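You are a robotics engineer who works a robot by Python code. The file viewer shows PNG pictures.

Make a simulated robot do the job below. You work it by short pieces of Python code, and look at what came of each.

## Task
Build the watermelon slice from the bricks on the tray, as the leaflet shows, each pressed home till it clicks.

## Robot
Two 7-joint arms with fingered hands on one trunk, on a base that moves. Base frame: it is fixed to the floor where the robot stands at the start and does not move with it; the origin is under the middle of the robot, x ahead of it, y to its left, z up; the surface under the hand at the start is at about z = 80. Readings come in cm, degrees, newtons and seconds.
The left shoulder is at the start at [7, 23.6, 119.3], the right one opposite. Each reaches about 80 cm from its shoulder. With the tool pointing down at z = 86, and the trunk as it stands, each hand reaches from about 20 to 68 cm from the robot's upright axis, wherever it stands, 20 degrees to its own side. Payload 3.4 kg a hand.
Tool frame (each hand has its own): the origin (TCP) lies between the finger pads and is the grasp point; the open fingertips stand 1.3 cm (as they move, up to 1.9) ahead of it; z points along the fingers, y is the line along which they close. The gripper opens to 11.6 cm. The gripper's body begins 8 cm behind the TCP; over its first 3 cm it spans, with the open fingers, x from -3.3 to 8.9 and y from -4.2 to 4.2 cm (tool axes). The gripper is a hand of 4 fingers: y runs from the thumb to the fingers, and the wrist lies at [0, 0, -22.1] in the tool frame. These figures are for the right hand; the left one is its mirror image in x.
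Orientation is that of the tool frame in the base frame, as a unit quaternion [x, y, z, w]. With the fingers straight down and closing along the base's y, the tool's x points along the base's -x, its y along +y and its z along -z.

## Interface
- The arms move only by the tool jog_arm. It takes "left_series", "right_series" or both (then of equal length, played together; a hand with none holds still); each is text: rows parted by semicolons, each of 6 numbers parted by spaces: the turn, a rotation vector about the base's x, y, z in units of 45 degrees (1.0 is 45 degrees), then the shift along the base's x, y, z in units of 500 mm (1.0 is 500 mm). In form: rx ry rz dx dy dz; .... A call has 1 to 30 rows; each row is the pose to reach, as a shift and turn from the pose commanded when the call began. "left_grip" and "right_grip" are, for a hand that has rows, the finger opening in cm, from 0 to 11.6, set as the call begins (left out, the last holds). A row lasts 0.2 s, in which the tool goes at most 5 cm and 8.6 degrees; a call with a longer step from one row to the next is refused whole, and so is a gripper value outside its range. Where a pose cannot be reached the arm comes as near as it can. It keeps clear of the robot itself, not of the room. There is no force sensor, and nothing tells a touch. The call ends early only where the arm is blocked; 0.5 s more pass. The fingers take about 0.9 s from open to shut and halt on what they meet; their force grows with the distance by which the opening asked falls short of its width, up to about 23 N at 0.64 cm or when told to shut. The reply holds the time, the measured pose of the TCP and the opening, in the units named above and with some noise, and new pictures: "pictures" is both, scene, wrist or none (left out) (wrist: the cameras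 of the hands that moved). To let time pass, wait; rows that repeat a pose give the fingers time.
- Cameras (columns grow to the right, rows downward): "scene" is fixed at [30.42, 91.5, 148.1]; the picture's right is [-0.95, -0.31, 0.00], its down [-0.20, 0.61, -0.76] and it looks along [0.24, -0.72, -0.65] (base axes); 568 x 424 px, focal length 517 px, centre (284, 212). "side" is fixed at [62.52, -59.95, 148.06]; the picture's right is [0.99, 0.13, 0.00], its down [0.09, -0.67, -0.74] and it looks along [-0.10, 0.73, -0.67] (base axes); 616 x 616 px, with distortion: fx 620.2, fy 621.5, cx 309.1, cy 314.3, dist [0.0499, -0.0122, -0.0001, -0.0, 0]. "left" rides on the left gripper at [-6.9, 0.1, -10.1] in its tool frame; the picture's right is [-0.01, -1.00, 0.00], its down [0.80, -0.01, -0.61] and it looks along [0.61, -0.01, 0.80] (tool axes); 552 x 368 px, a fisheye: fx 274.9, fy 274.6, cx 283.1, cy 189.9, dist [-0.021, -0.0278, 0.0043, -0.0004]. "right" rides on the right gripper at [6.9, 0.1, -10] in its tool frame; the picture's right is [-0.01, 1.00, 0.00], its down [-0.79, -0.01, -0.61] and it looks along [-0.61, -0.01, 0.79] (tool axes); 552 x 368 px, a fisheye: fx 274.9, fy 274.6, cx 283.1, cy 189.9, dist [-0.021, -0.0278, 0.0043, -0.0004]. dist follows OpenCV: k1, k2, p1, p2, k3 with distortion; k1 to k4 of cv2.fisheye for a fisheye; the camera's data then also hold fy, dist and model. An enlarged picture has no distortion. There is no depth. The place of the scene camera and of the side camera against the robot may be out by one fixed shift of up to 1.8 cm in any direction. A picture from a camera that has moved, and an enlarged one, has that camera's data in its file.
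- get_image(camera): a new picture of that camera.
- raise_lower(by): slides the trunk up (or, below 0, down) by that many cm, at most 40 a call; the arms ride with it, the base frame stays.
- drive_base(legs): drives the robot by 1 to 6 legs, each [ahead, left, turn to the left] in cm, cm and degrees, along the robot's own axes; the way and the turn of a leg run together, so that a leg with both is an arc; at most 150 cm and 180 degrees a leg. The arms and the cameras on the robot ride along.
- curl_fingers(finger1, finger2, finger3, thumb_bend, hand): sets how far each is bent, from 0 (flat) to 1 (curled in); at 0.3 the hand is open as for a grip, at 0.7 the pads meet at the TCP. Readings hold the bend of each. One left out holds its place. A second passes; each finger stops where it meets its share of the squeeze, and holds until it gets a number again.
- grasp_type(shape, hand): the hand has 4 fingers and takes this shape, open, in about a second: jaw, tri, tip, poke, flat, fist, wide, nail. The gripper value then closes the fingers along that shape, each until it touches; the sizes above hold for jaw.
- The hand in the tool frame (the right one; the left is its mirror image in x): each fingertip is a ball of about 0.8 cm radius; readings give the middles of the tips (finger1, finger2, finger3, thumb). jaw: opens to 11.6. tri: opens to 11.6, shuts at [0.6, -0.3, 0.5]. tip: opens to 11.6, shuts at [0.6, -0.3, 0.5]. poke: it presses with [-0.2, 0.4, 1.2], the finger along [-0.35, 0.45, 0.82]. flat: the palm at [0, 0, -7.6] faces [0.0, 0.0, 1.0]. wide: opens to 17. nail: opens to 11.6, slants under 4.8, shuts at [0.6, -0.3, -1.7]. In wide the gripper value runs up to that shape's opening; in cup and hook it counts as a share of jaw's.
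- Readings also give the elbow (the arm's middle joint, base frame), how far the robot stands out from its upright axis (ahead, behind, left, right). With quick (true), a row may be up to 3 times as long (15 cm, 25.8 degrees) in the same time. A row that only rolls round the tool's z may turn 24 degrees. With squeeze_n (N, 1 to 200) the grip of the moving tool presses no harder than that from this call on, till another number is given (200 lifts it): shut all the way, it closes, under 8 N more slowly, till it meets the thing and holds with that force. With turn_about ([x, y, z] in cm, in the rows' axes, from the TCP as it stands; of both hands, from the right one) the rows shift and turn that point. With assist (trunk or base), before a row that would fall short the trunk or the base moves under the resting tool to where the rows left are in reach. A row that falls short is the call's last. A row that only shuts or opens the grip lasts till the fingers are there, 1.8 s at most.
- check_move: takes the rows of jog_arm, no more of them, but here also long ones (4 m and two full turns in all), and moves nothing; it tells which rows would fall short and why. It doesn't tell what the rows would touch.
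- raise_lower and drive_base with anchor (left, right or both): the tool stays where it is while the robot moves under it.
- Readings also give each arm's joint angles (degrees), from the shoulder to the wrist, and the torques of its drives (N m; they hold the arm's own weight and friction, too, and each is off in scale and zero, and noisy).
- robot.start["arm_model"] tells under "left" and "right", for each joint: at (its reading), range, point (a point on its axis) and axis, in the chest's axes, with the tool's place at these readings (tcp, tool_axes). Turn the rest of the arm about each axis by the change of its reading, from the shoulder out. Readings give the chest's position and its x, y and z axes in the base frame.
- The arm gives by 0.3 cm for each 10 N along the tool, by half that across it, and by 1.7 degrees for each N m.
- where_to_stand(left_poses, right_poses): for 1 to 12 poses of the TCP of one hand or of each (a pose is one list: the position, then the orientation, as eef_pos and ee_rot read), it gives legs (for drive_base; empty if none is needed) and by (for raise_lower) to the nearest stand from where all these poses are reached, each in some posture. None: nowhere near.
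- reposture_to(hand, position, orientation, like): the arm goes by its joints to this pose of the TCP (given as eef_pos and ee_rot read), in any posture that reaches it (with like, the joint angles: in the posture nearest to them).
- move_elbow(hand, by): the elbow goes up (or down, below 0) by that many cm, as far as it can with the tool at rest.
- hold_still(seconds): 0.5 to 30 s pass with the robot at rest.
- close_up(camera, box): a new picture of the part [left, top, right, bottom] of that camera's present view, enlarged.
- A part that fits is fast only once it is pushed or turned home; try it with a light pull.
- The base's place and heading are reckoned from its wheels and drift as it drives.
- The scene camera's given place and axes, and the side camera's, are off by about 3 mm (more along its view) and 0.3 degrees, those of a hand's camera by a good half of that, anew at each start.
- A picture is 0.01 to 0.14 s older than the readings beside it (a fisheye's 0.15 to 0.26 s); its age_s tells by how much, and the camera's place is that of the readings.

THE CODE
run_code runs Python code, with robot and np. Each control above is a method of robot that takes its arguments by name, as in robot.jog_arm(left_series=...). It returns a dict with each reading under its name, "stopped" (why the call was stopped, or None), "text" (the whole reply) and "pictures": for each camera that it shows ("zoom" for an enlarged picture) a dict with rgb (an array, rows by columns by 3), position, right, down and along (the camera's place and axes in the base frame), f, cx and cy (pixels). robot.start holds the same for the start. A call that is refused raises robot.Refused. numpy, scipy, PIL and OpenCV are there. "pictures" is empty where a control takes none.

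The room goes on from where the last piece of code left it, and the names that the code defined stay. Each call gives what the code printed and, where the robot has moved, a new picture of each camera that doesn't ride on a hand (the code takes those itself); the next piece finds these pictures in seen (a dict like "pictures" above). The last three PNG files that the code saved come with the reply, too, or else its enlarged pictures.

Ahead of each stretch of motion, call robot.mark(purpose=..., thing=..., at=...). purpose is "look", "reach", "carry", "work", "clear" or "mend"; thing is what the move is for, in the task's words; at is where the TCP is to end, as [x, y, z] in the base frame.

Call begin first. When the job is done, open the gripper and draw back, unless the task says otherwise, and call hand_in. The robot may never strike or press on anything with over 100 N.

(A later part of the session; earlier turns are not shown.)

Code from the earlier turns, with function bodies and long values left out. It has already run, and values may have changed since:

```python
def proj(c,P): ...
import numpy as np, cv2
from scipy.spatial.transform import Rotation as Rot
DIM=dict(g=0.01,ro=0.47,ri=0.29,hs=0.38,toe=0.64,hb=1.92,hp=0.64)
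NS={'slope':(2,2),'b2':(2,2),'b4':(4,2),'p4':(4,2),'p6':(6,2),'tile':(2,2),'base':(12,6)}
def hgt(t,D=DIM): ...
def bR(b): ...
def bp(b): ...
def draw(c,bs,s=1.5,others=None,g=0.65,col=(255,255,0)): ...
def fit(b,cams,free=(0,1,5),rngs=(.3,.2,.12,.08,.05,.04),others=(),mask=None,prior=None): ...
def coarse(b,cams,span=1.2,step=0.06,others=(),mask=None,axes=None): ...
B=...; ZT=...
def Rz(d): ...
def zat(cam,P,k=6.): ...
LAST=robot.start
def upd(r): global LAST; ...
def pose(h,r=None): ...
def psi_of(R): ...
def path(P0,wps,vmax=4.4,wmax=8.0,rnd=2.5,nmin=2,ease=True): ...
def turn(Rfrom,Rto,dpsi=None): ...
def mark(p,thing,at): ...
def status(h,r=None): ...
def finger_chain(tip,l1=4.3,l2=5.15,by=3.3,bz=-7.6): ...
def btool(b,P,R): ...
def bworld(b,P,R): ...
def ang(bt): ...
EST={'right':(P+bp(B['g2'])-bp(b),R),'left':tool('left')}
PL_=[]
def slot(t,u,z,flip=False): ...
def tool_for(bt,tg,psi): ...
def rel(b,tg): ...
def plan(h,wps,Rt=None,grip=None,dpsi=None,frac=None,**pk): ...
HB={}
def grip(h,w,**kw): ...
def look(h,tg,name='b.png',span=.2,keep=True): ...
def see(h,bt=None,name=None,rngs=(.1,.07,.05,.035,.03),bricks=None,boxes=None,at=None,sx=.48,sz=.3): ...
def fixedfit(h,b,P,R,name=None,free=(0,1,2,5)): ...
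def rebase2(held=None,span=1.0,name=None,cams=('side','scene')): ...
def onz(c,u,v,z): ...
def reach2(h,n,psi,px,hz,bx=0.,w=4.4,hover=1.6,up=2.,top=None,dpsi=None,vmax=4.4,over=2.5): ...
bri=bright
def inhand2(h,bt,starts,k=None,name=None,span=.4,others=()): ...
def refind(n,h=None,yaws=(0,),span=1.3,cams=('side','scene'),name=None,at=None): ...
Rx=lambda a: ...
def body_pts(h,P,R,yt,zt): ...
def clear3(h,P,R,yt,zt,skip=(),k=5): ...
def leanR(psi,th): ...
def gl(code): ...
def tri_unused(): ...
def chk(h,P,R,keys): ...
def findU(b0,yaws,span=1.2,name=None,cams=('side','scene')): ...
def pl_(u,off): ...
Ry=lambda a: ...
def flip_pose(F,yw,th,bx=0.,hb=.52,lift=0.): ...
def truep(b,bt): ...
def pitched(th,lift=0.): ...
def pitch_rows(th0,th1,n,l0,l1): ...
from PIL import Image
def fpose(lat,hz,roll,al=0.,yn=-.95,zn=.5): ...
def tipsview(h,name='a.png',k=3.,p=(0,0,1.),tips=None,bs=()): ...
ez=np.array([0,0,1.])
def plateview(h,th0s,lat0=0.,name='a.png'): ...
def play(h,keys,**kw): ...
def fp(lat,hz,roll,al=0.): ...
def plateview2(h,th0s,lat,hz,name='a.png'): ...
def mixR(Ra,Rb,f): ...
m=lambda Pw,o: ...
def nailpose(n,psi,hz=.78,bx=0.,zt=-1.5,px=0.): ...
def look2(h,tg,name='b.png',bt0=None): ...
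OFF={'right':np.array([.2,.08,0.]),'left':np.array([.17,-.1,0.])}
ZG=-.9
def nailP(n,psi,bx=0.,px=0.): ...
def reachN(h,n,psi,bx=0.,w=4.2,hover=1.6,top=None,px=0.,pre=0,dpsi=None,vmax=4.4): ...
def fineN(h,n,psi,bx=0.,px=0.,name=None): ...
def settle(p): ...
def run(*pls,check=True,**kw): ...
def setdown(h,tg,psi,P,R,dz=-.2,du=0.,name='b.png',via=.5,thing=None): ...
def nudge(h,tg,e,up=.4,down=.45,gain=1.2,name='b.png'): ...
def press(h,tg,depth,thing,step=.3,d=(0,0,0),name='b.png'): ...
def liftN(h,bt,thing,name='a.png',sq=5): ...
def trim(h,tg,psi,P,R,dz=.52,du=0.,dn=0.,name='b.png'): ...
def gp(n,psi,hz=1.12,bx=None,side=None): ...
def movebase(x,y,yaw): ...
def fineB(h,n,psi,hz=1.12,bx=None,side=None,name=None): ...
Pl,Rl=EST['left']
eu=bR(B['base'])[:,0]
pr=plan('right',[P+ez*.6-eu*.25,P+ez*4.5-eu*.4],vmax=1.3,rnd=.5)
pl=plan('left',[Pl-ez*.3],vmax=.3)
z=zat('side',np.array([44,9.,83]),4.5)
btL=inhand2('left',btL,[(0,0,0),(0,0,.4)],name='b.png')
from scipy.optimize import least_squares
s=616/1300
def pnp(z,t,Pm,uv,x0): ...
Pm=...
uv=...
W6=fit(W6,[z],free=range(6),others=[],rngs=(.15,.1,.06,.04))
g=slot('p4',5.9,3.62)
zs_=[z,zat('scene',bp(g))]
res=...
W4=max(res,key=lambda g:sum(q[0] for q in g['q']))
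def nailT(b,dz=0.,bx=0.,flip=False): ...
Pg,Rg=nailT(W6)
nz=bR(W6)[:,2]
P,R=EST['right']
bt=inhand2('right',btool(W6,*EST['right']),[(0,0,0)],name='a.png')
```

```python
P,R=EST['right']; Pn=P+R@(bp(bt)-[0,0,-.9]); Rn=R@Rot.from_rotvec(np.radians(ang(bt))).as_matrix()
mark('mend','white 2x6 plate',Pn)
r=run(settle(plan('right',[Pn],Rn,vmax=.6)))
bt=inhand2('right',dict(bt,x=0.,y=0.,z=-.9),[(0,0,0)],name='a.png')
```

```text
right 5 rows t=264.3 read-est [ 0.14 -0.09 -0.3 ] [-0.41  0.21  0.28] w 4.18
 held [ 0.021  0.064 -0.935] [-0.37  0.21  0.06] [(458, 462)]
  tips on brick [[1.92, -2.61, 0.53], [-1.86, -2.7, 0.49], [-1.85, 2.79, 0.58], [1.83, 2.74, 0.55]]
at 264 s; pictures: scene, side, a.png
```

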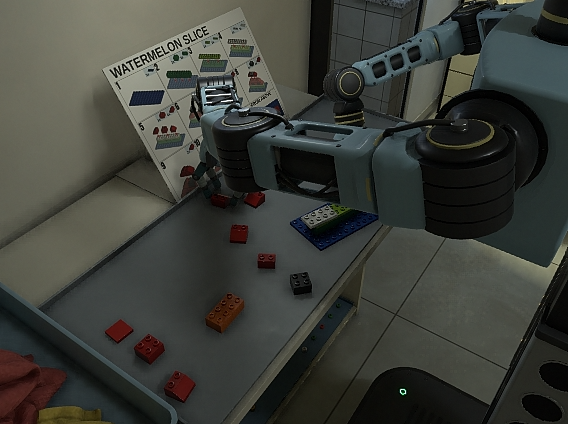

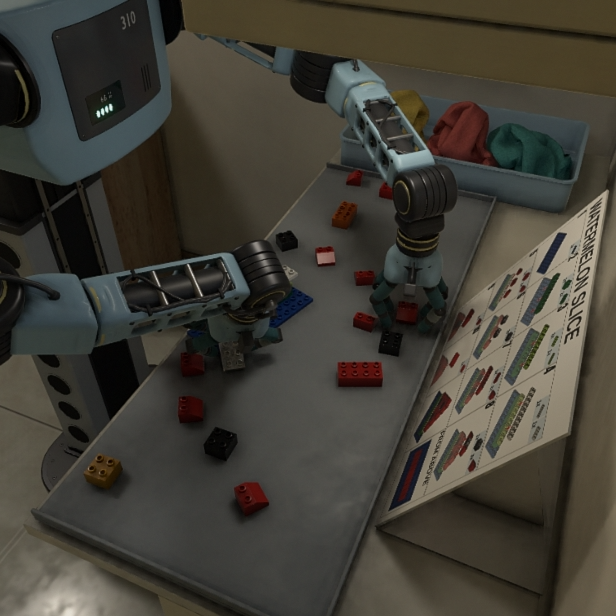

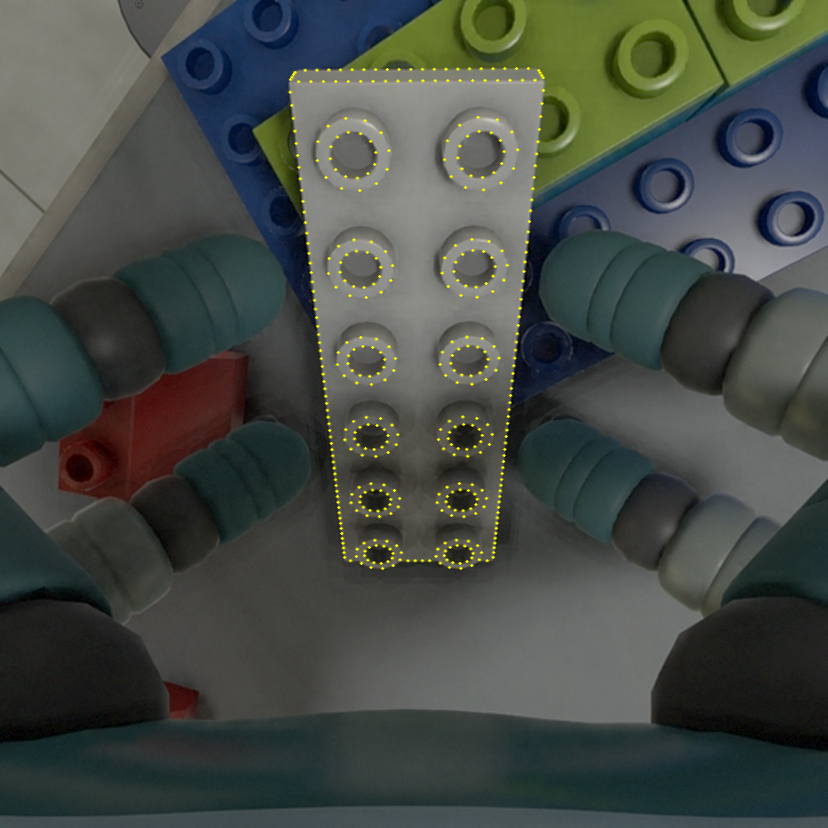

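```python
r=grip('right',0,squeeze_n=5); P,R=EST['right']
b1=inhand2('right',dict(bt,y=0.),[(0,0,0)])
mark('mend','white 2x6 plate',P+nz*1.1)
r=play('right',[(P+nz*d,R) for d in(.55,1.0,1.1)]); print(r['right_fingertips'],r['right_gripper_width'])
HB['right']=inhand2('right',b1,[(0,0,0),(0,0,.4),(0,0,1.1)],name='a.png')
```

```text
right grip 0 -> 1.92 t 265.7 [[1.85, 1.72, -1.83], [-1.91, 1.72, -1.81], [-1.92, -1.86, -1.79], [1.93, -1.7, -1.78]]
 held [ 0.073 -0.024 -0.597] [-0.01  0.07  0.15] [(352, 356)]
  tips on brick [[1.78, -1.74, 1.23], [-1.98, -1.75, 1.22], [-2.0, 1.83, 1.2], [1.85, 1.68, 1.18]]
[[1.91, 1.0, -1.99], [-1.86, 0.9, -2.03], [-1.94, -0.99, -2.0], [1.88, -1.13, -1.91]] 0.93
 held [ 0.041  0.727 -0.325] [-11.23   4.61  -3.28] [(244, 265)]
  tips on brick [[1.97, -0.69, 1.42], [-1.78, -0.41, 1.8], [-1.74, 1.45, 2.14], [2.07, 1.42, 1.75]]
at 267 s; pictures: scene, side, a.png
```

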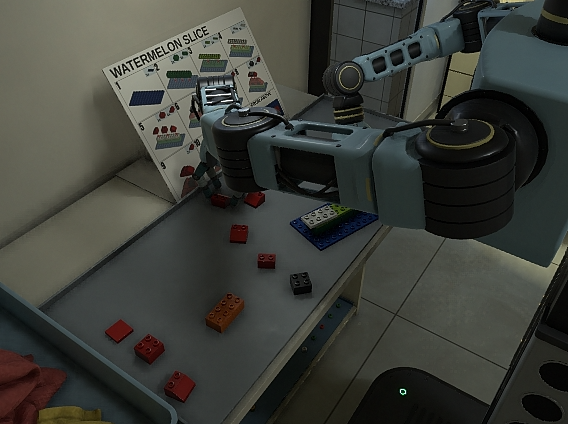

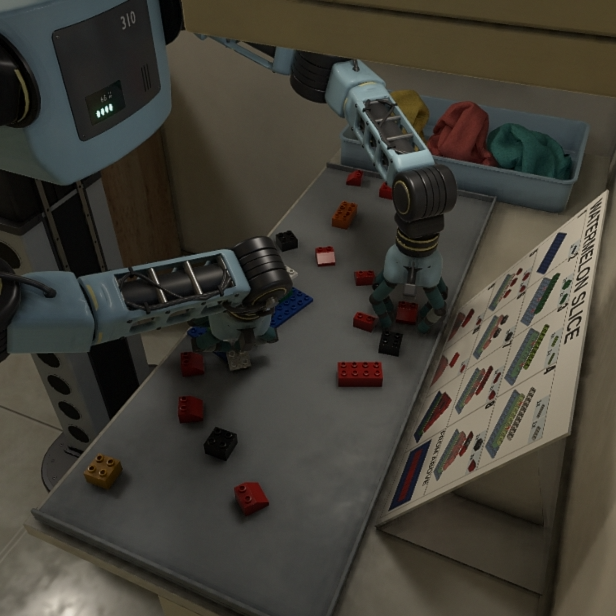

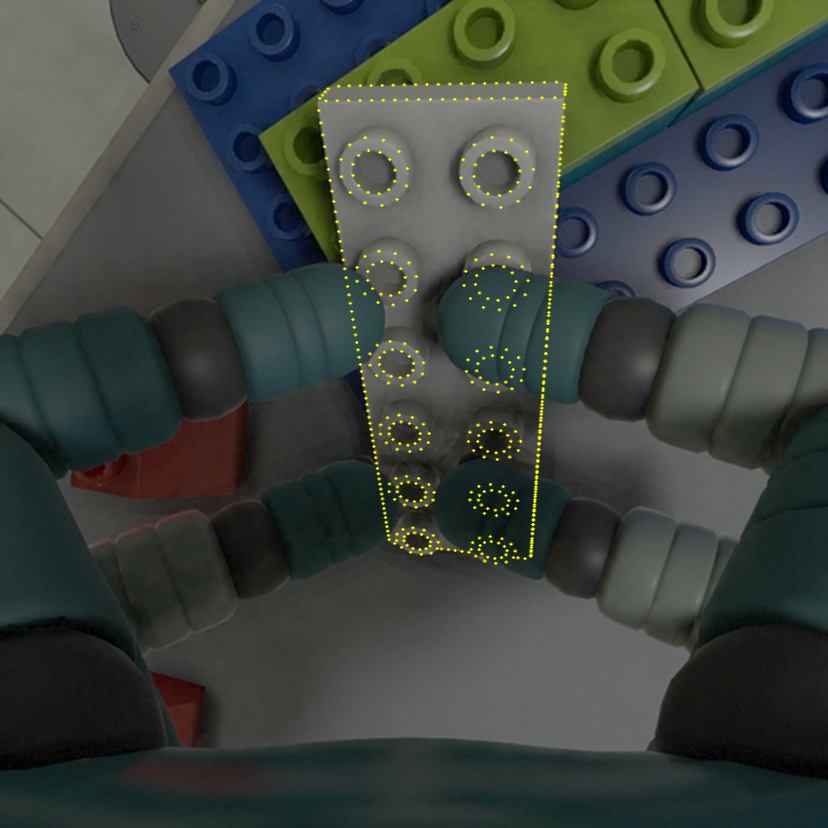

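```python
z=zat('side',np.array([43,4.,83]),6); bri(z,2.,1200).save('a.png')
Pr,Rr=pose('right'); bw=bworld(HB['right'],Pr-np.array([.15,0,-.1]),Rr); print(bp(bw),'corners z',[round((bp(bw)+bR(bw)@[a,b,0])[2]-ZT,2) for a in(4.771,-4.771) for b in(1.571,-1.571)])
z=tipsview('right',name='b.png',bs=[HB['right']],p=(0,0,-1.),k=2.2)
```

```text
[43.175  4.277 83.729] corners z [np.float64(5.21), np.float64(5.38), np.float64(0.16), np.float64(0.33)]
at 267 s; pictures: a.png, b.png
```

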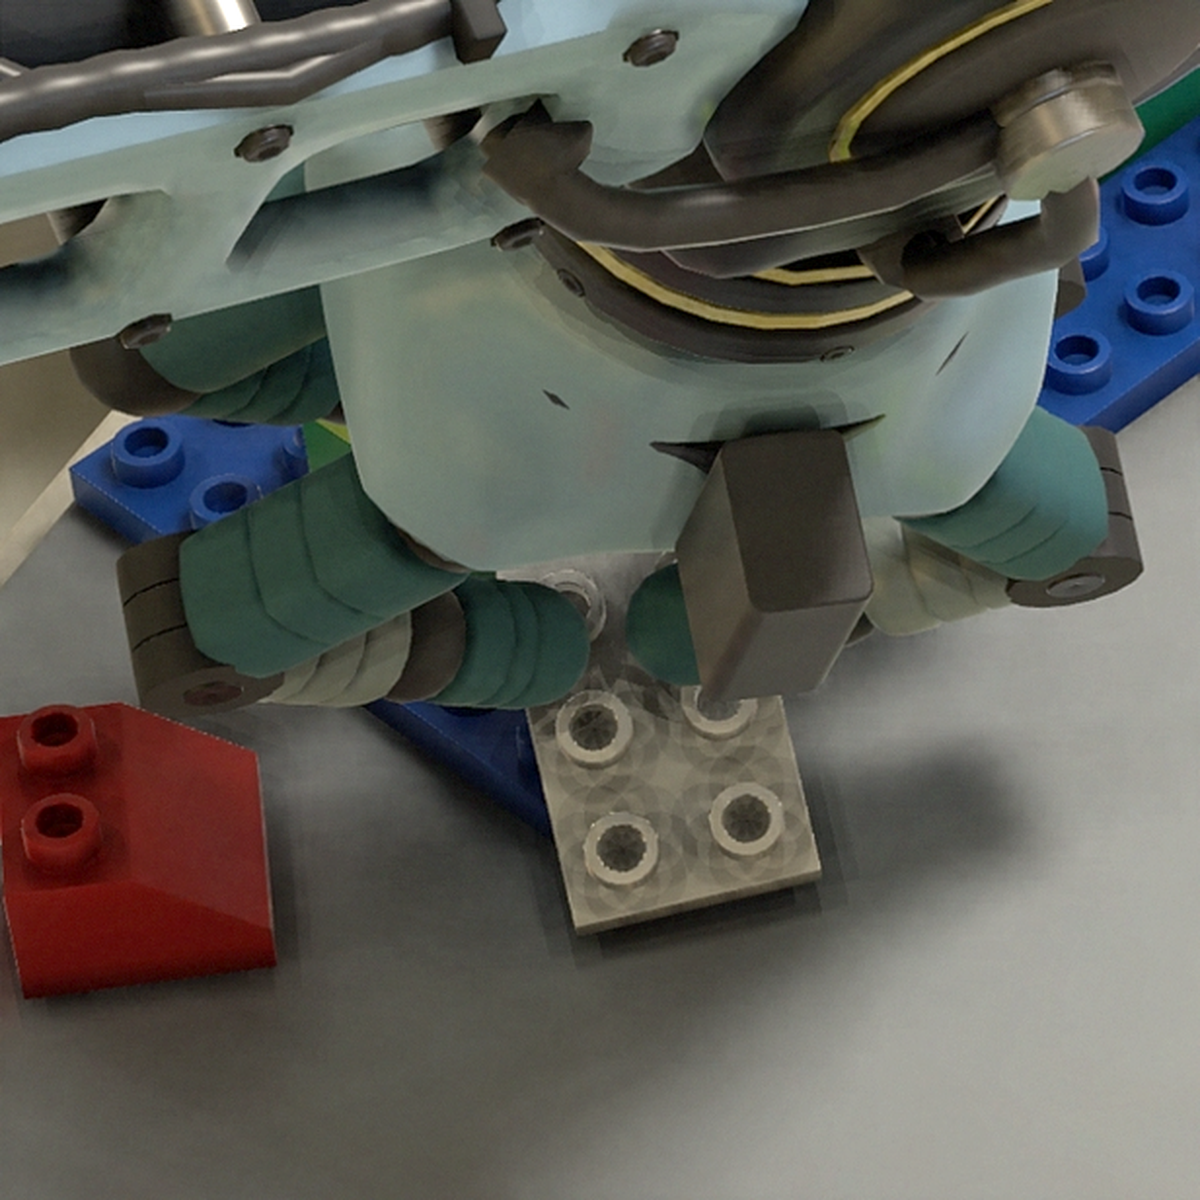

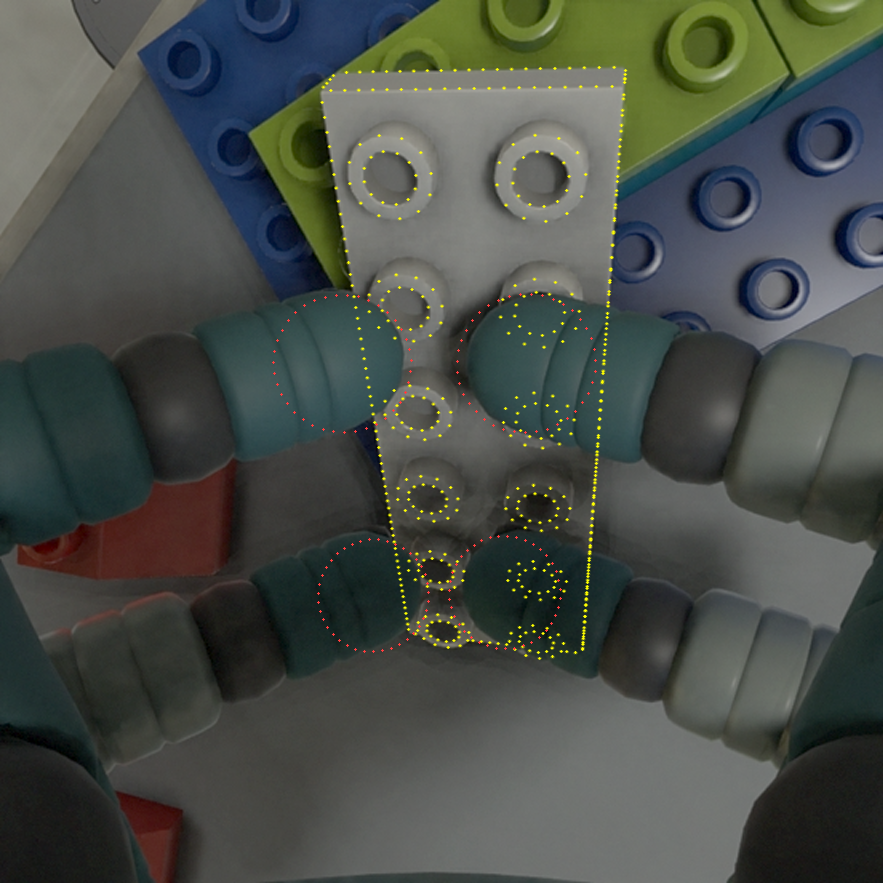

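```python
P,R=EST['right']; mark('mend','white 2x6 plate',P)
r=play('right',[(P-nz*.25,R),(P-nz*.3,R),(P-nz*.3,R)],right_grip=4.4,squeeze_n=200)
bt=inhand2('right',HB['right'],[(0,0,0),(0,-.5,.3,10,-4,3),(0,0,.6,5,0,0),(0,-.7,0,11,-4,3)],name='a.png',span=.8)
Pr,Rr=pose('right'); bw=bworld(bt,Pr-np.array([.15,0,-.1]),Rr); print(bp(bw),'corners z',[round((bp(bw)+bR(bw)@[a,b,0])[2]-ZT,2) for a in(4.771,-4.771) for b in(1.571,-1.571)])
```

```text
held [-0.078  0.88  -0.109] [6.11 0.07 0.2 ] [(284, 475)]
  tips on brick [[2.03, -1.6, 1.59], [-1.88, -1.75, 1.53], [-1.82, 3.68, 1.04], [2.02, 3.83, 0.97]]
[43.132  4.452 83.243] corners z [np.float64(4.85), np.float64(4.1), np.float64(0.47), np.float64(-0.28)]
at 268 s; pictures: scene, side, a.png
```

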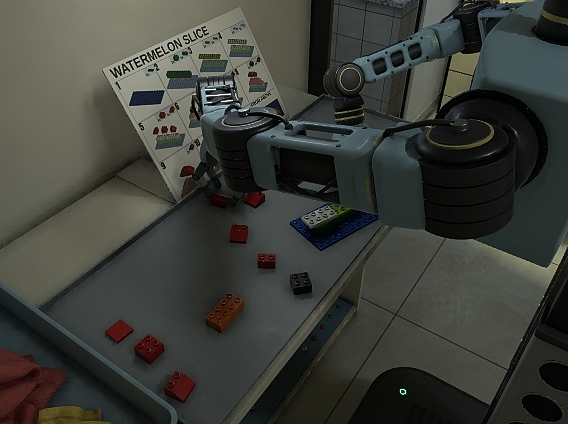

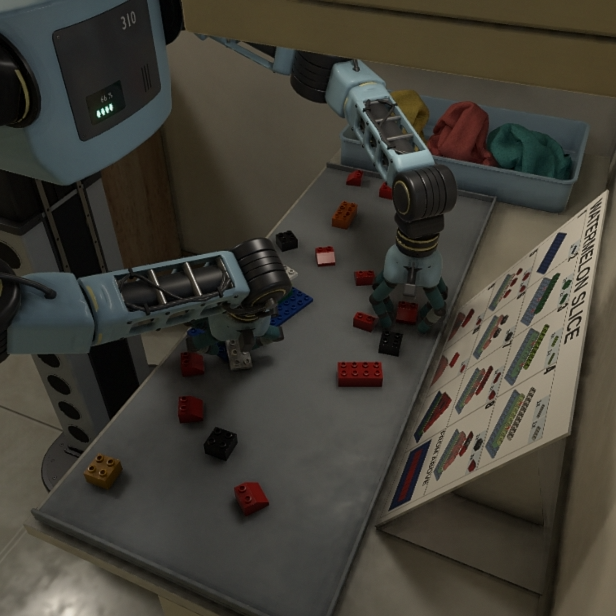

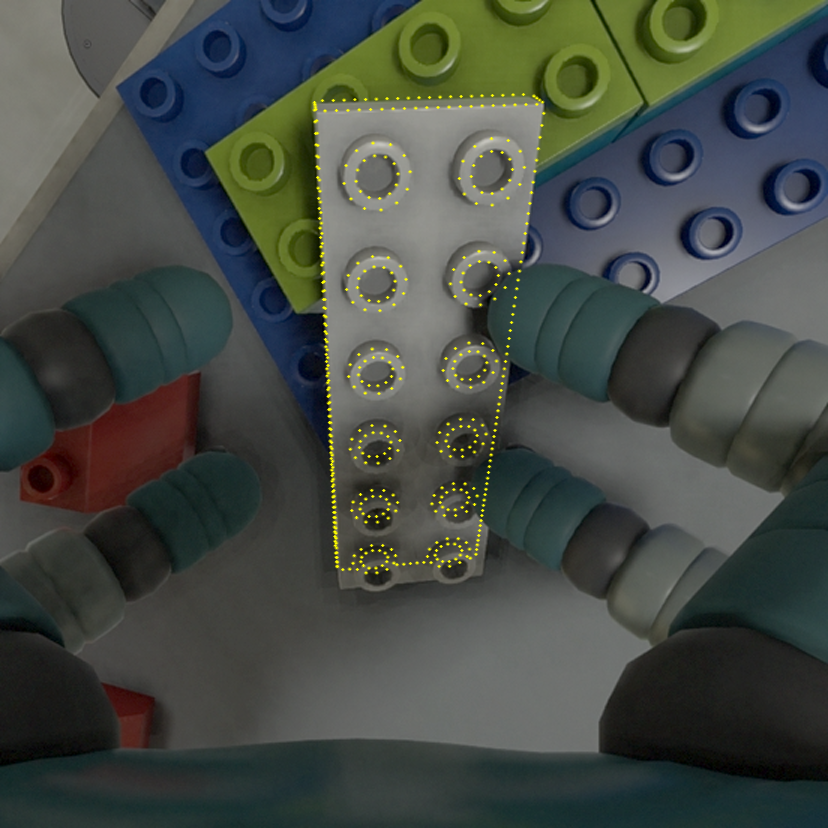

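```python
def multi(h,bt,starts,k=None,name=None,span=.5):
    return inhand2(h,bt,starts,k=k,name=name,span=span)
bt=multi('right',bt,[(0,0,-.1,a,b,0) for a in(-3,0,3) for b in(-2,-4,-6,2)],name='a.png')
Pr,Rr=pose('right'); PT,RT=see('right',bt,name='b.png',at=(Pr-np.array([.15,0,-.1]),Rr)); print(Pr-PT)
bw=bworld(bt,PT,RT); print(bp(bw),'corners z',[round((bp(bw)+bR(bw)@[a,b,0])[2]-ZT,2) for a in(4.771,-4.771) for b in(1.571,-1.571)])
rebase2(span=.6,cams=('scene',))
```

```text
held [-0.111  0.906 -0.344] [ 6.38 -3.23 -0.07] [(449, 475)]
  tips on brick [[1.97, -1.6, 1.48], [-1.93, -1.74, 1.19], [-1.83, 3.69, 0.68], [2.01, 3.83, 0.83]]
 seen-est [ 0.092 -0.133 -0.562] [ 0.21  1.32 -0.27] (753, 775, 0.37)
[-0.015 -0.019  0.085]
[43.41   4.368 83.226] corners z [np.float64(4.67), np.float64(3.87), np.float64(0.67), np.float64(-0.14)]
 plate moved [0.024 0.019 0.   ] -0.0 [(964, 1427)]
at 268 s; pictures: a.png, b.png
```

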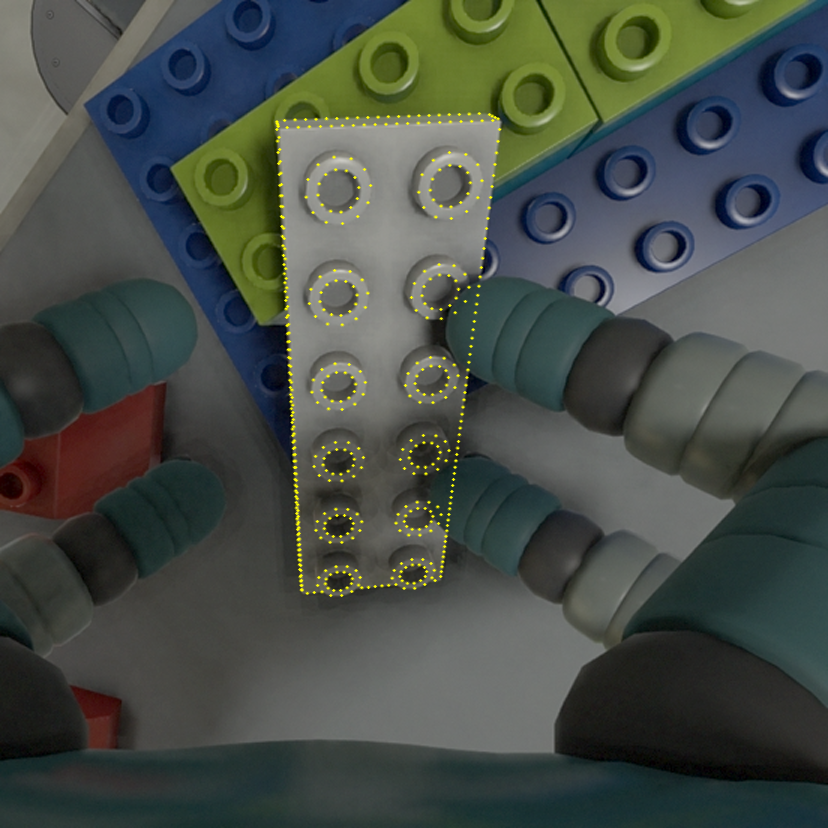

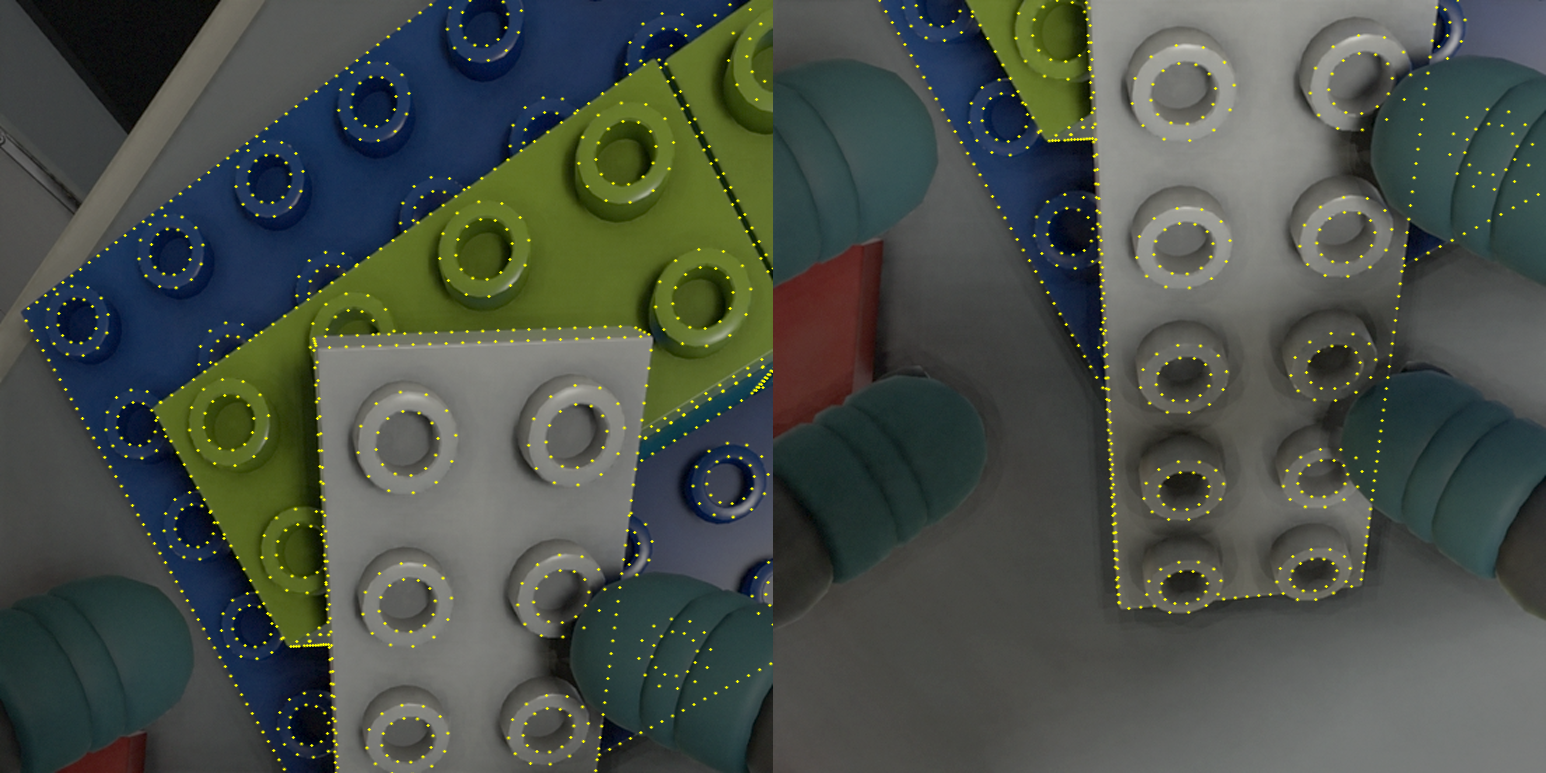

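```python
P,R=EST['right']
Pn=P+R@np.array([-.1,.98,0]); mark('mend','white 2x6 plate',Pn)
r=play('right',[(P+(Pn-P)*.5,R),(Pn,R),(Pn,R)])
bt=multi('right',dict(bt,x=0.,y=-.05),[(0,0,0,a,b,0) for a in(-5,-2,0) for b in(0,3)],name='a.png'); print(LAST['right_fingertips'])
Pr,Rr=pose('right'); PT,RT=see('right',bt,at=(Pr-np.array([0,0,.05]),Rr)); bw=bworld(bt,PT,RT)
print(bp(bw),'corners z',[round((bp(bw)+bR(bw)@[a,b,0])[2]-ZT,2) for a in(4.771,-4.771) for b in(1.571,-1.571)])
for bx in(0,.5,1.):
    Pg,Rg=nailT(bw,dz=-.55,bx=bx); print(bx,clear3('right',Pg,Rg,2.7,-1.5,k=3),clear3('right',Pg,Rg,2.15,-1.75,k=3),[round((Pg+Rg@[x,y,-1.75+.95])[2]-ZT,2) for x in(1.9,-1.9) for y in(2.15,-2.15,2.7)])
```

```text
held [-0.041  0.093 -0.453] [ 5.24 -3.12  0.51] [(460, 464)]
  tips on brick [[1.83, -2.55, 1.46], [-1.96, -2.61, 1.12], [-1.92, 2.84, 0.72], [1.91, 3.02, 0.86]]
[[1.84, 2.78, -1.57], [-1.97, 2.78, -1.44], [-1.89, -2.68, -1.53], [1.95, -2.82, -1.48]]
 seen-est [-0.074 -0.08  -0.652] [ 0.22  1.45 -0.02] (707, 744, 0.37)
[43.442  4.434 83.209] corners z [np.float64(4.64), np.float64(3.87), np.float64(0.63), np.float64(-0.14)]
0 [('wall', (-0.52, 'f')), ('base', (0.47, 'f')), ('tray', (0.96, 'f'))] [('wall', (-0.54, 'f')), ('base', (0.42, 'f')), ('tray', (1.07, 'f'))] [np.float64(1.95), np.float64(3.01), np.float64(1.82), np.float64(0.35), np.float64(1.41), np.float64(0.22)]
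0.5 [('wall', (-0.42, 'f')), ('base', (0.34, 'f')), ('tray', (1.17, 'f'))] [('wall', (-0.33, 'f')), ('base', (0.28, 'f')), ('tray', (1.28, 'f'))] [np.float64(2.16), np.float64(3.22), np.float64(2.03), np.float64(0.56), np.float64(1.62), np.float64(0.43)]
1.0 [('wall', (-0.21, 'f')), ('base', (-0.01, 'f')), ('tray', (1.38, 'f'))] [('wall', (-0.12, 'f')), ('base', (0.06, 'f')), ('tray', (1.49, 'f'))] [np.float64(2.37), np.float64(3.43), np.float64(2.24), np.float64(0.77), np.float64(1.83), np.float64(0.64)]
at 269 s; pictures: scene, side, a.png
```

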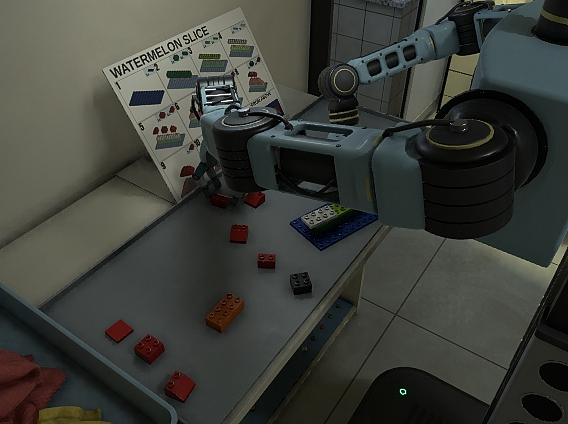

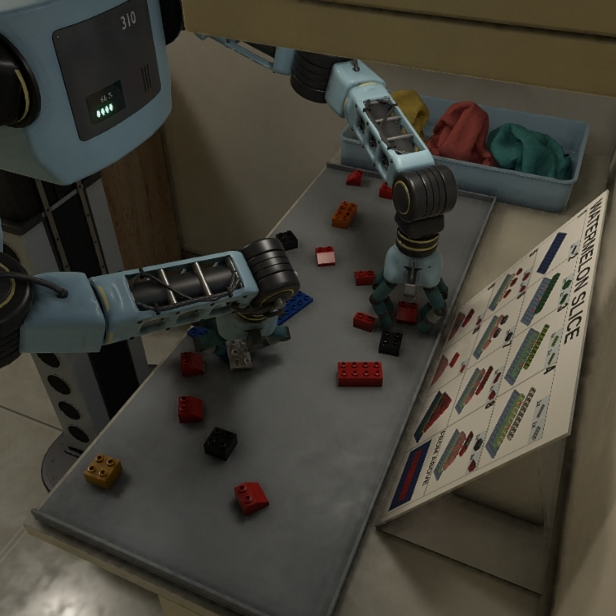

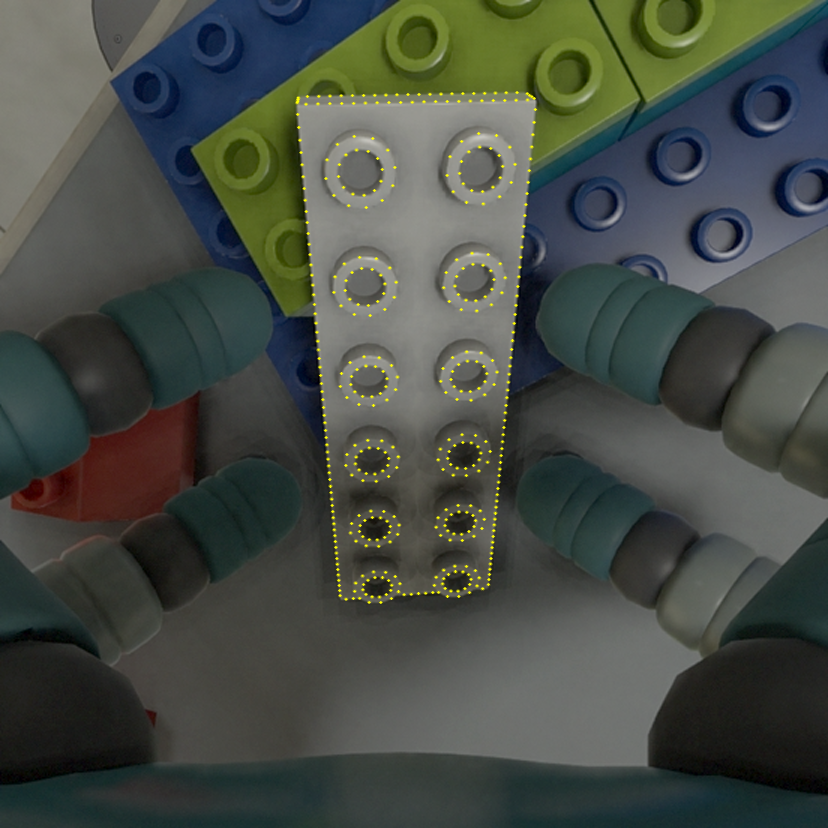

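```python
def tipclear(Pg,Rg,yt,zt):
    out=[]
    for x in(1.9,-1.9):
        for s_ in(1,-1):
            b_,k,t=finger_chain([x,s_*yt,zt]); pts=[(t,.8),(t+[0,0,.8],.18),(t+(k-t)*.25,.8),(t+(k-t)*.5,.85)]
            best=9
            for p,rad in pts:
                w=Pg+Rg@p; best=min(best,w[2]-ZT-rad)
                for b in [B['base']]+PL_+[B['sA']]:
                    q=bR(b).T@(w-bp(b)); nx,ny=NS[b['t']][:2]; hx,hy,hz=nx*.8-.03,ny*.8-.03,hgt(b['t'],DIM)
                    best=min(best,np.linalg.norm(np.maximum([abs(q[0])-hx,abs(q[1])-hy,q[2]-hz],0))-rad)
                    sx=(np.clip(np.floor(q[0]/1.6+nx/2),0,nx-1)-nx/2+.5)*1.6; sy=(np.clip(np.floor(q[1]/1.6+ny/2),0,ny-1)-ny/2+.5)*1.6
                    best=min(best,np.hypot(max(np.hypot(q[0]-sx,q[1]-sy)-.457,0),max(q[2]-hz-.42,0))-rad)
            out.append(round(float(best),2))
    return out
print(NS)
bw2=dict(bw,z=bw['z']+.12)
for bx in(-.3,0,.8,1.3,1.6,2.,2.4):
    Pg,Rg=nailT(bw2,dz=-.52,bx=bx); print(bx,tipclear(Pg,Rg,2.7,-1.5),tipclear(Pg,Rg,2.15,-1.75))
```

```text
{'slope': (2, 2), 'b2': (2, 2), 'b4': (4, 2), 'p4': (4, 2), 'p6': (6, 2), 'tile': (2, 2), 'base': (12, 6)}
-0.3 [0.6, -0.06, -0.03, 0.77] [0.96, -0.18, 0.33, 0.62]
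0 [0.74, -0.12, 0.1, 0.77] [0.98, -0.24, 0.45, 0.62]
0.8 [0.5, -0.1, 0.39, 0.94] [0.38, -0.14, 0.39, 0.9]
1.3 [0.12, 0.05, 0.11, 0.98] [0.06, 0.15, 0.27, 1.04]
1.6 [-0.1, 0.11, 0.17, 0.99] [-0.08, 0.27, 0.23, 0.96]
2.0 [-0.33, 0.28, 0.04, 0.65] [-0.18, 0.38, 0.33, 0.6]
2.4 [-0.39, 0.45, 0.08, 0.32] [-0.27, 0.56, 0.51, 0.27]
at 269 s; pictures: none, as the robot has not moved
```

```python
P,R=EST['right']; want=dict(t='p6',x=-1.3,y=0.,z=-1.45,R=np.diag([1.,-1,-1]),yaw=0.)
def toolmove(h,bt,want):
    """commanded pose that brings the seen brick bt to the tool-frame pose want"""
    P,R=EST[h]; w=bworld(bt,P,R); Rn=bR(w)@bR(want).T; return bp(w)-Rn@bp(want),Rn
Pn,Rn=toolmove('right',bt,want); nz=-Rn[:,2]; print(Pn-P,turn(R,Rn))
mark('mend','white 2x6 plate',Pn)
r=run(settle(plan('right',[Pn+nz*.75,Pn],Rn,frac=[.9,1],vmax=.6,rnd=.3,wmax=3.)))
bt=multi('right',want,[(0,0,0),(0,0,.2)],name='a.png'); print(LAST['right_fingertips'])
```

```text
[-0.759  1.337 -0.386] [-4.682  3.124  2.391]
right 6 rows t=270.2 read-est [ 0.04  0.   -0.58] [-0.05 -0.11 -0.02] w 4.38
 held [-1.307 -0.022 -1.317] [0.44 0.18 0.11] [(456, 462)]
  tips on brick [[3.15, -2.79, 0.26], [-0.66, -2.8, 0.15], [-0.59, 2.66, 0.19], [3.25, 2.81, 0.13]]
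[[1.84, 2.78, -1.57], [-1.97, 2.78, -1.44], [-1.89, -2.68, -1.53], [1.95, -2.82, -1.48]]
at 270 s; pictures: scene, side, a.png
```

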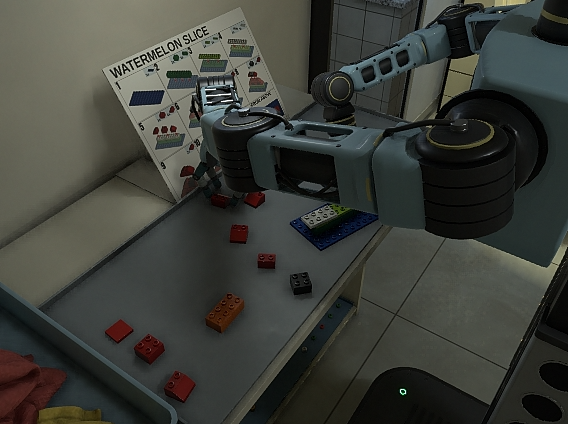

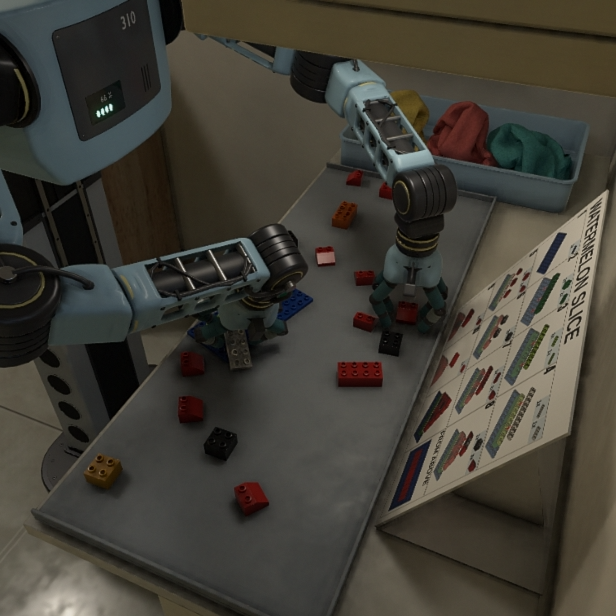

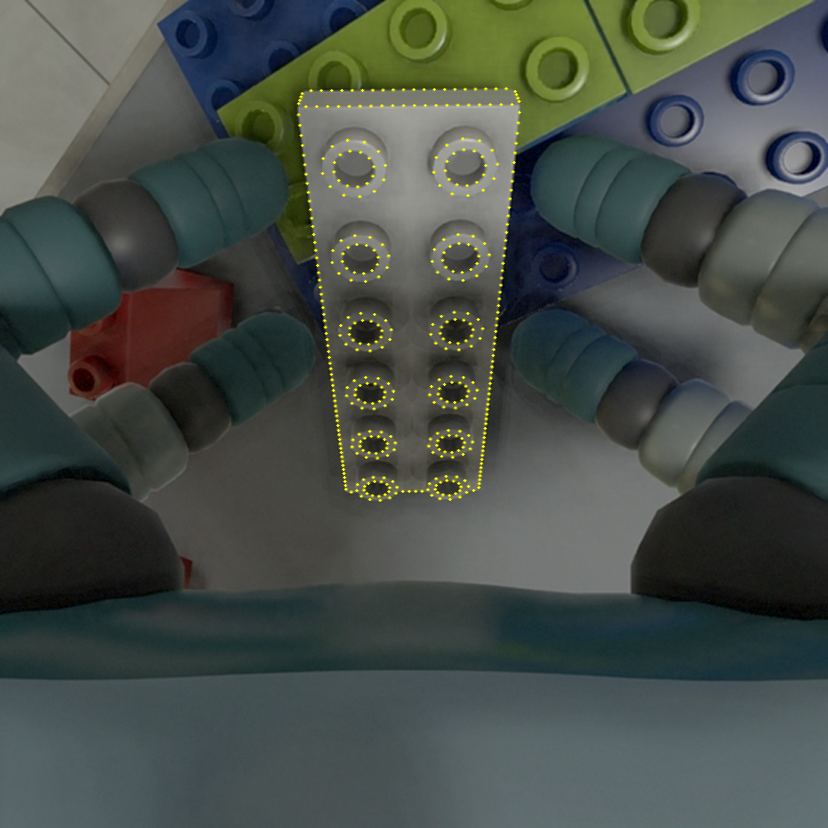

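```python
P,R=EST['right']
r=play('right',[(P-nz*.12,R),(P-nz*.12,R)],right_grip=2.7); print(r['time_s'],r['right_fingertips'],r['right_gripper_width'])
b1=multi('right',bt,[(0,0,0),(0,0,-.15)])
mark('mend','white 2x6 plate',P+ez*.7)
r=play('right',[(P+ez*.35,R),(P+ez*.75,R),(P+ez*.75,R)]); print(r['time_s'],r['right_fingertips'])
HB['right']=multi('right',b1,[(0,0,0),(0,0,.3),(0.3,0,.7)],name='a.png')
```

```text
271.1 [[1.94, 2.17, -1.85], [-1.89, 2.2, -1.86], [-1.9, -2.1, -1.88], [1.89, -2.11, -1.9]] 2.9
 held [-1.233  0.017 -1.634] [-0.53  0.09  0.22] [(421, 428)]
  tips on brick [[3.18, -2.14, 0.19], [-0.65, -2.19, 0.21], [-0.67, 2.11, 0.27], [3.12, 2.14, 0.28]]
272.2 [[1.93, 2.17, -1.83], [-1.88, 2.19, -1.8], [-1.87, -2.02, -1.73], [1.91, -2.15, -1.69]]
 held [-1.247  0.056 -1.359] [-0.9   0.25  0.62] [(418, 422)]
  tips on brick [[3.2, -2.09, 0.42], [-0.61, -2.15, 0.41], [-0.64, 2.06, 0.41], [3.13, 2.23, 0.35]]
at 272 s; pictures: scene, side, a.png
```

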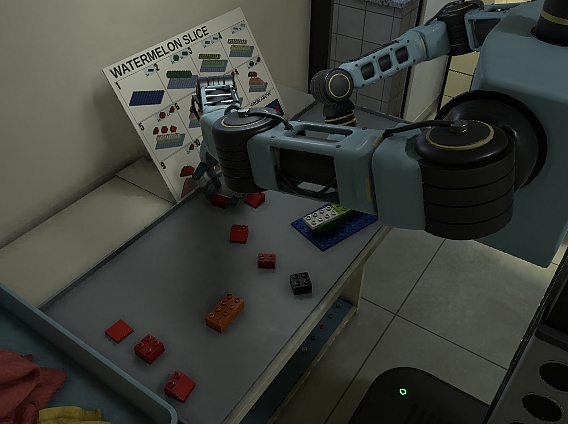

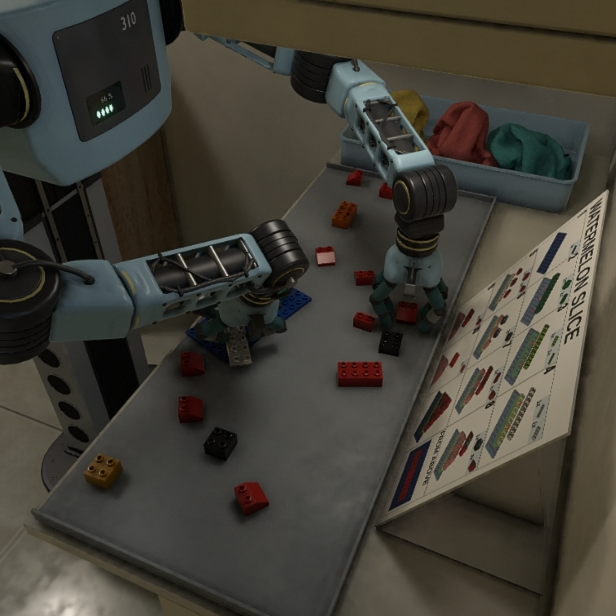

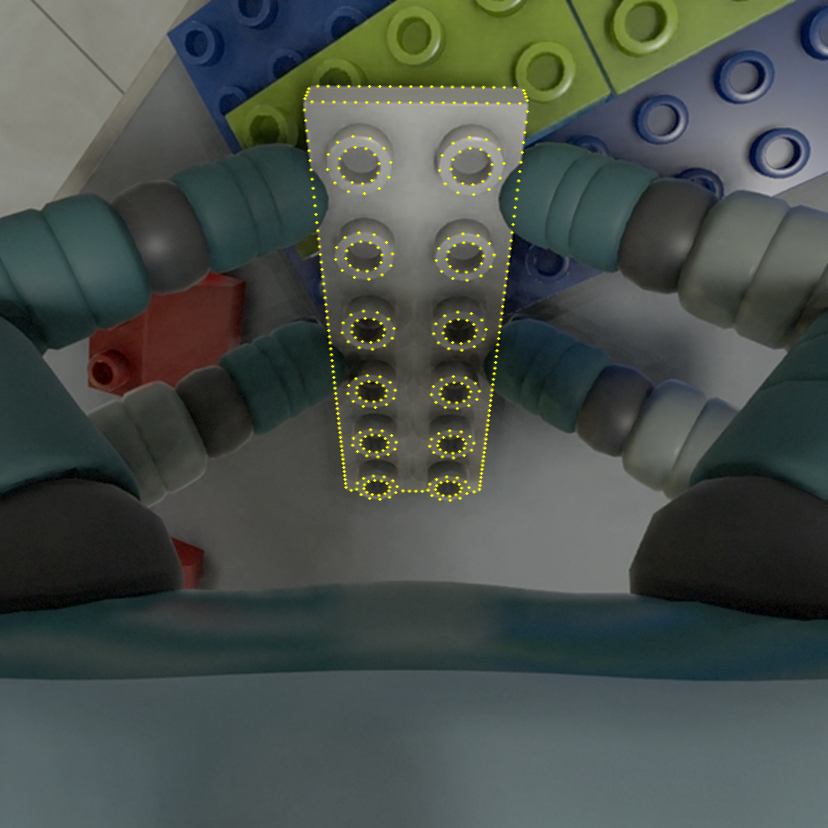

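```python
Pr,Rr=pose('right'); PT=Pr-np.array([0,0,.08]); held=bworld(HB['right'],PT,Rr)
rebase2(held=held,span=.7,cams=('scene','side')); print(B['base'])
EST['right']=(PT,EST['right'][1]); P,R=EST['right']
tg=slot('p6',-3.2,3.2); psi=B['base']['yaw']-180
Pt,Rt=tool_for(HB['right'],tg,psi); print(Pt,P,turn(R,Rt))
p=settle(plan('right',[P+ez*1.3,Pt+ez*1.4,Pt+ez*.62],Rt,frac=[.2,.95,1],vmax=2.,wmax=8.3,rnd=.8))
for w_,d_ in path(p['P'],p['K'],**p['pk']):
    Pk,Rk=P+d_,Rot.from_rotvec(w_).as_matrix()@R; b=bworld(HB['right'],Pk,Rk)
    print(tipclear(Pk,Rk,2.15,-1.78),[round((bp(b)+bR(b)@[a,c,0])[2]-ZT,2) for a in(4.771,-4.771) for c in(1.571,-1.571)])
```

```text
plate moved [-0.135  0.185  0.   ] 0.74 [(948, 1334), (310, 334)]
{'t': 'base', 'x': np.float64(44.0523654374277), 'y': np.float64(12.160860957279775), 'yaw': np.float64(56.50451589253787), 'z': np.float64(80.95826827239769)}
[42.895 10.577 82.795] [42.46  6.   83.13] [-26.447 -11.454 -56.839]
[0.71, 1.05, 1.24, 1.19] [np.float64(5.52), np.float64(4.83), np.float64(1.92), np.float64(1.24)]
[1.38, 1.66, 2.09, 1.35] [np.float64(6.08), np.float64(5.41), np.float64(3.06), np.float64(2.39)]
[1.29, 1.53, 2.23, 0.9] [np.float64(5.92), np.float64(5.3), np.float64(3.47), np.float64(2.85)]
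[1.23, 1.35, 2.35, 0.6] [np.float64(5.66), np.float64(5.11), np.float64(3.77), np.float64(3.22)]
[1.13, 1.27, 1.95, 0.77] [np.float64(5.4), np.float64(4.95), np.float64(4.04), np.float64(3.59)]
[0.96, 1.12, 1.55, 0.6] [np.float64(5.14), np.float64(4.81), np.float64(4.26), np.float64(3.93)]
[0.89, 1.09, 1.13, 0.77] [np.float64(4.87), np.float64(4.69), np.float64(4.44), np.float64(4.26)]
[0.65, 0.84, 0.64, 0.64] [np.float64(4.36), np.float64(4.31), np.float64(4.26), np.float64(4.21)]
[0.34, 0.48, 0.27, 0.37] [np.float64(3.82), np.float64(3.82), np.float64(3.82), np.float64(3.82)]
at 272 s; pictures: 1083_zoom.png, 1084_zoom.png
```

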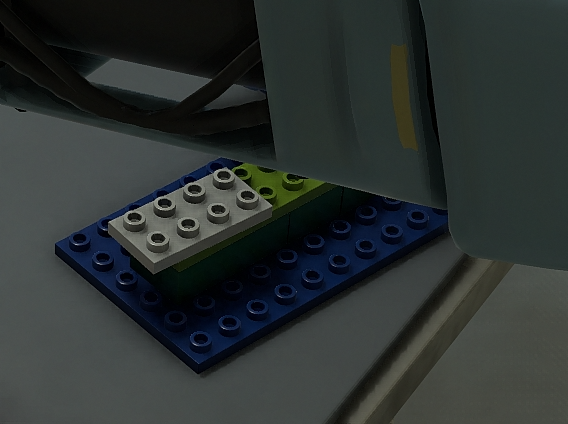

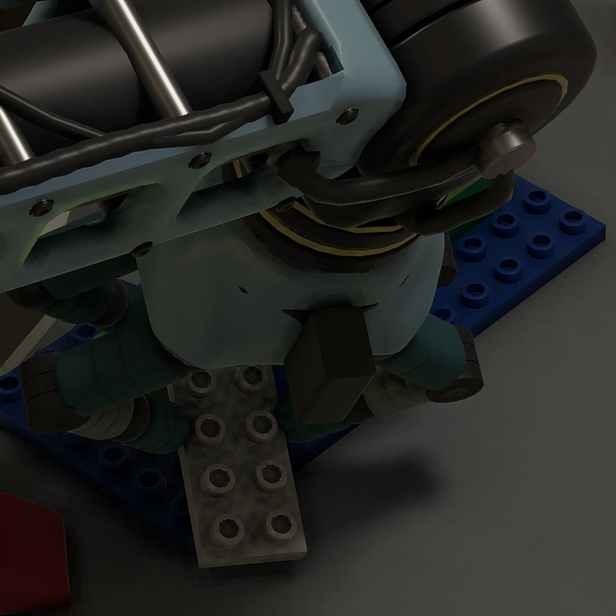

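```python
p=settle(plan('right',[P+ez*1.6,Pt+ez*1.55,Pt+ez*.7],Rt,frac=[.2,.95,1],vmax=2.,wmax=8.3,rnd=.8))
mark('mend','white 2x6 plate',Pt)
r=run(p); print(r['right_fingertips'])
HB['right']=multi('right',HB['right'],[(0,0,0),(0,0,.3),(0,0,.6)],name='a.png')
P,R,e=look('right',tg); OFF['right']=pose('right')[0]-P
```

```text
right 11 rows t=274.7 read-est [ 0.18 -0.31  0.34] [-0.02  0.3  -0.15] w 2.72
[[1.93, 2.17, -1.83], [-1.88, 2.19, -1.8], [-1.97, -2.13, -1.81], [1.91, -2.15, -1.69]]
 held [-0.536  0.226 -0.928] [-3.06  1.27  1.54] [(129, 410)]
  tips on brick [[2.54, -1.92, 0.74], [-1.27, -2.04, 0.79], [-1.48, 2.27, 1.04], [2.4, 2.4, 0.84]]
 held [-0.296  0.211 -0.931] [-3.83  2.18  2.16] [(130, 404)]
 seen-est [-0.11  -0.187  0.364] [0.38 0.25 0.21] (533, 618, 0.37)
 off slot [ 0.731 -0.157  0.628] [-2.51 -2.11 -1.35]
at 275 s; pictures: scene, side, a.png, b.png
```

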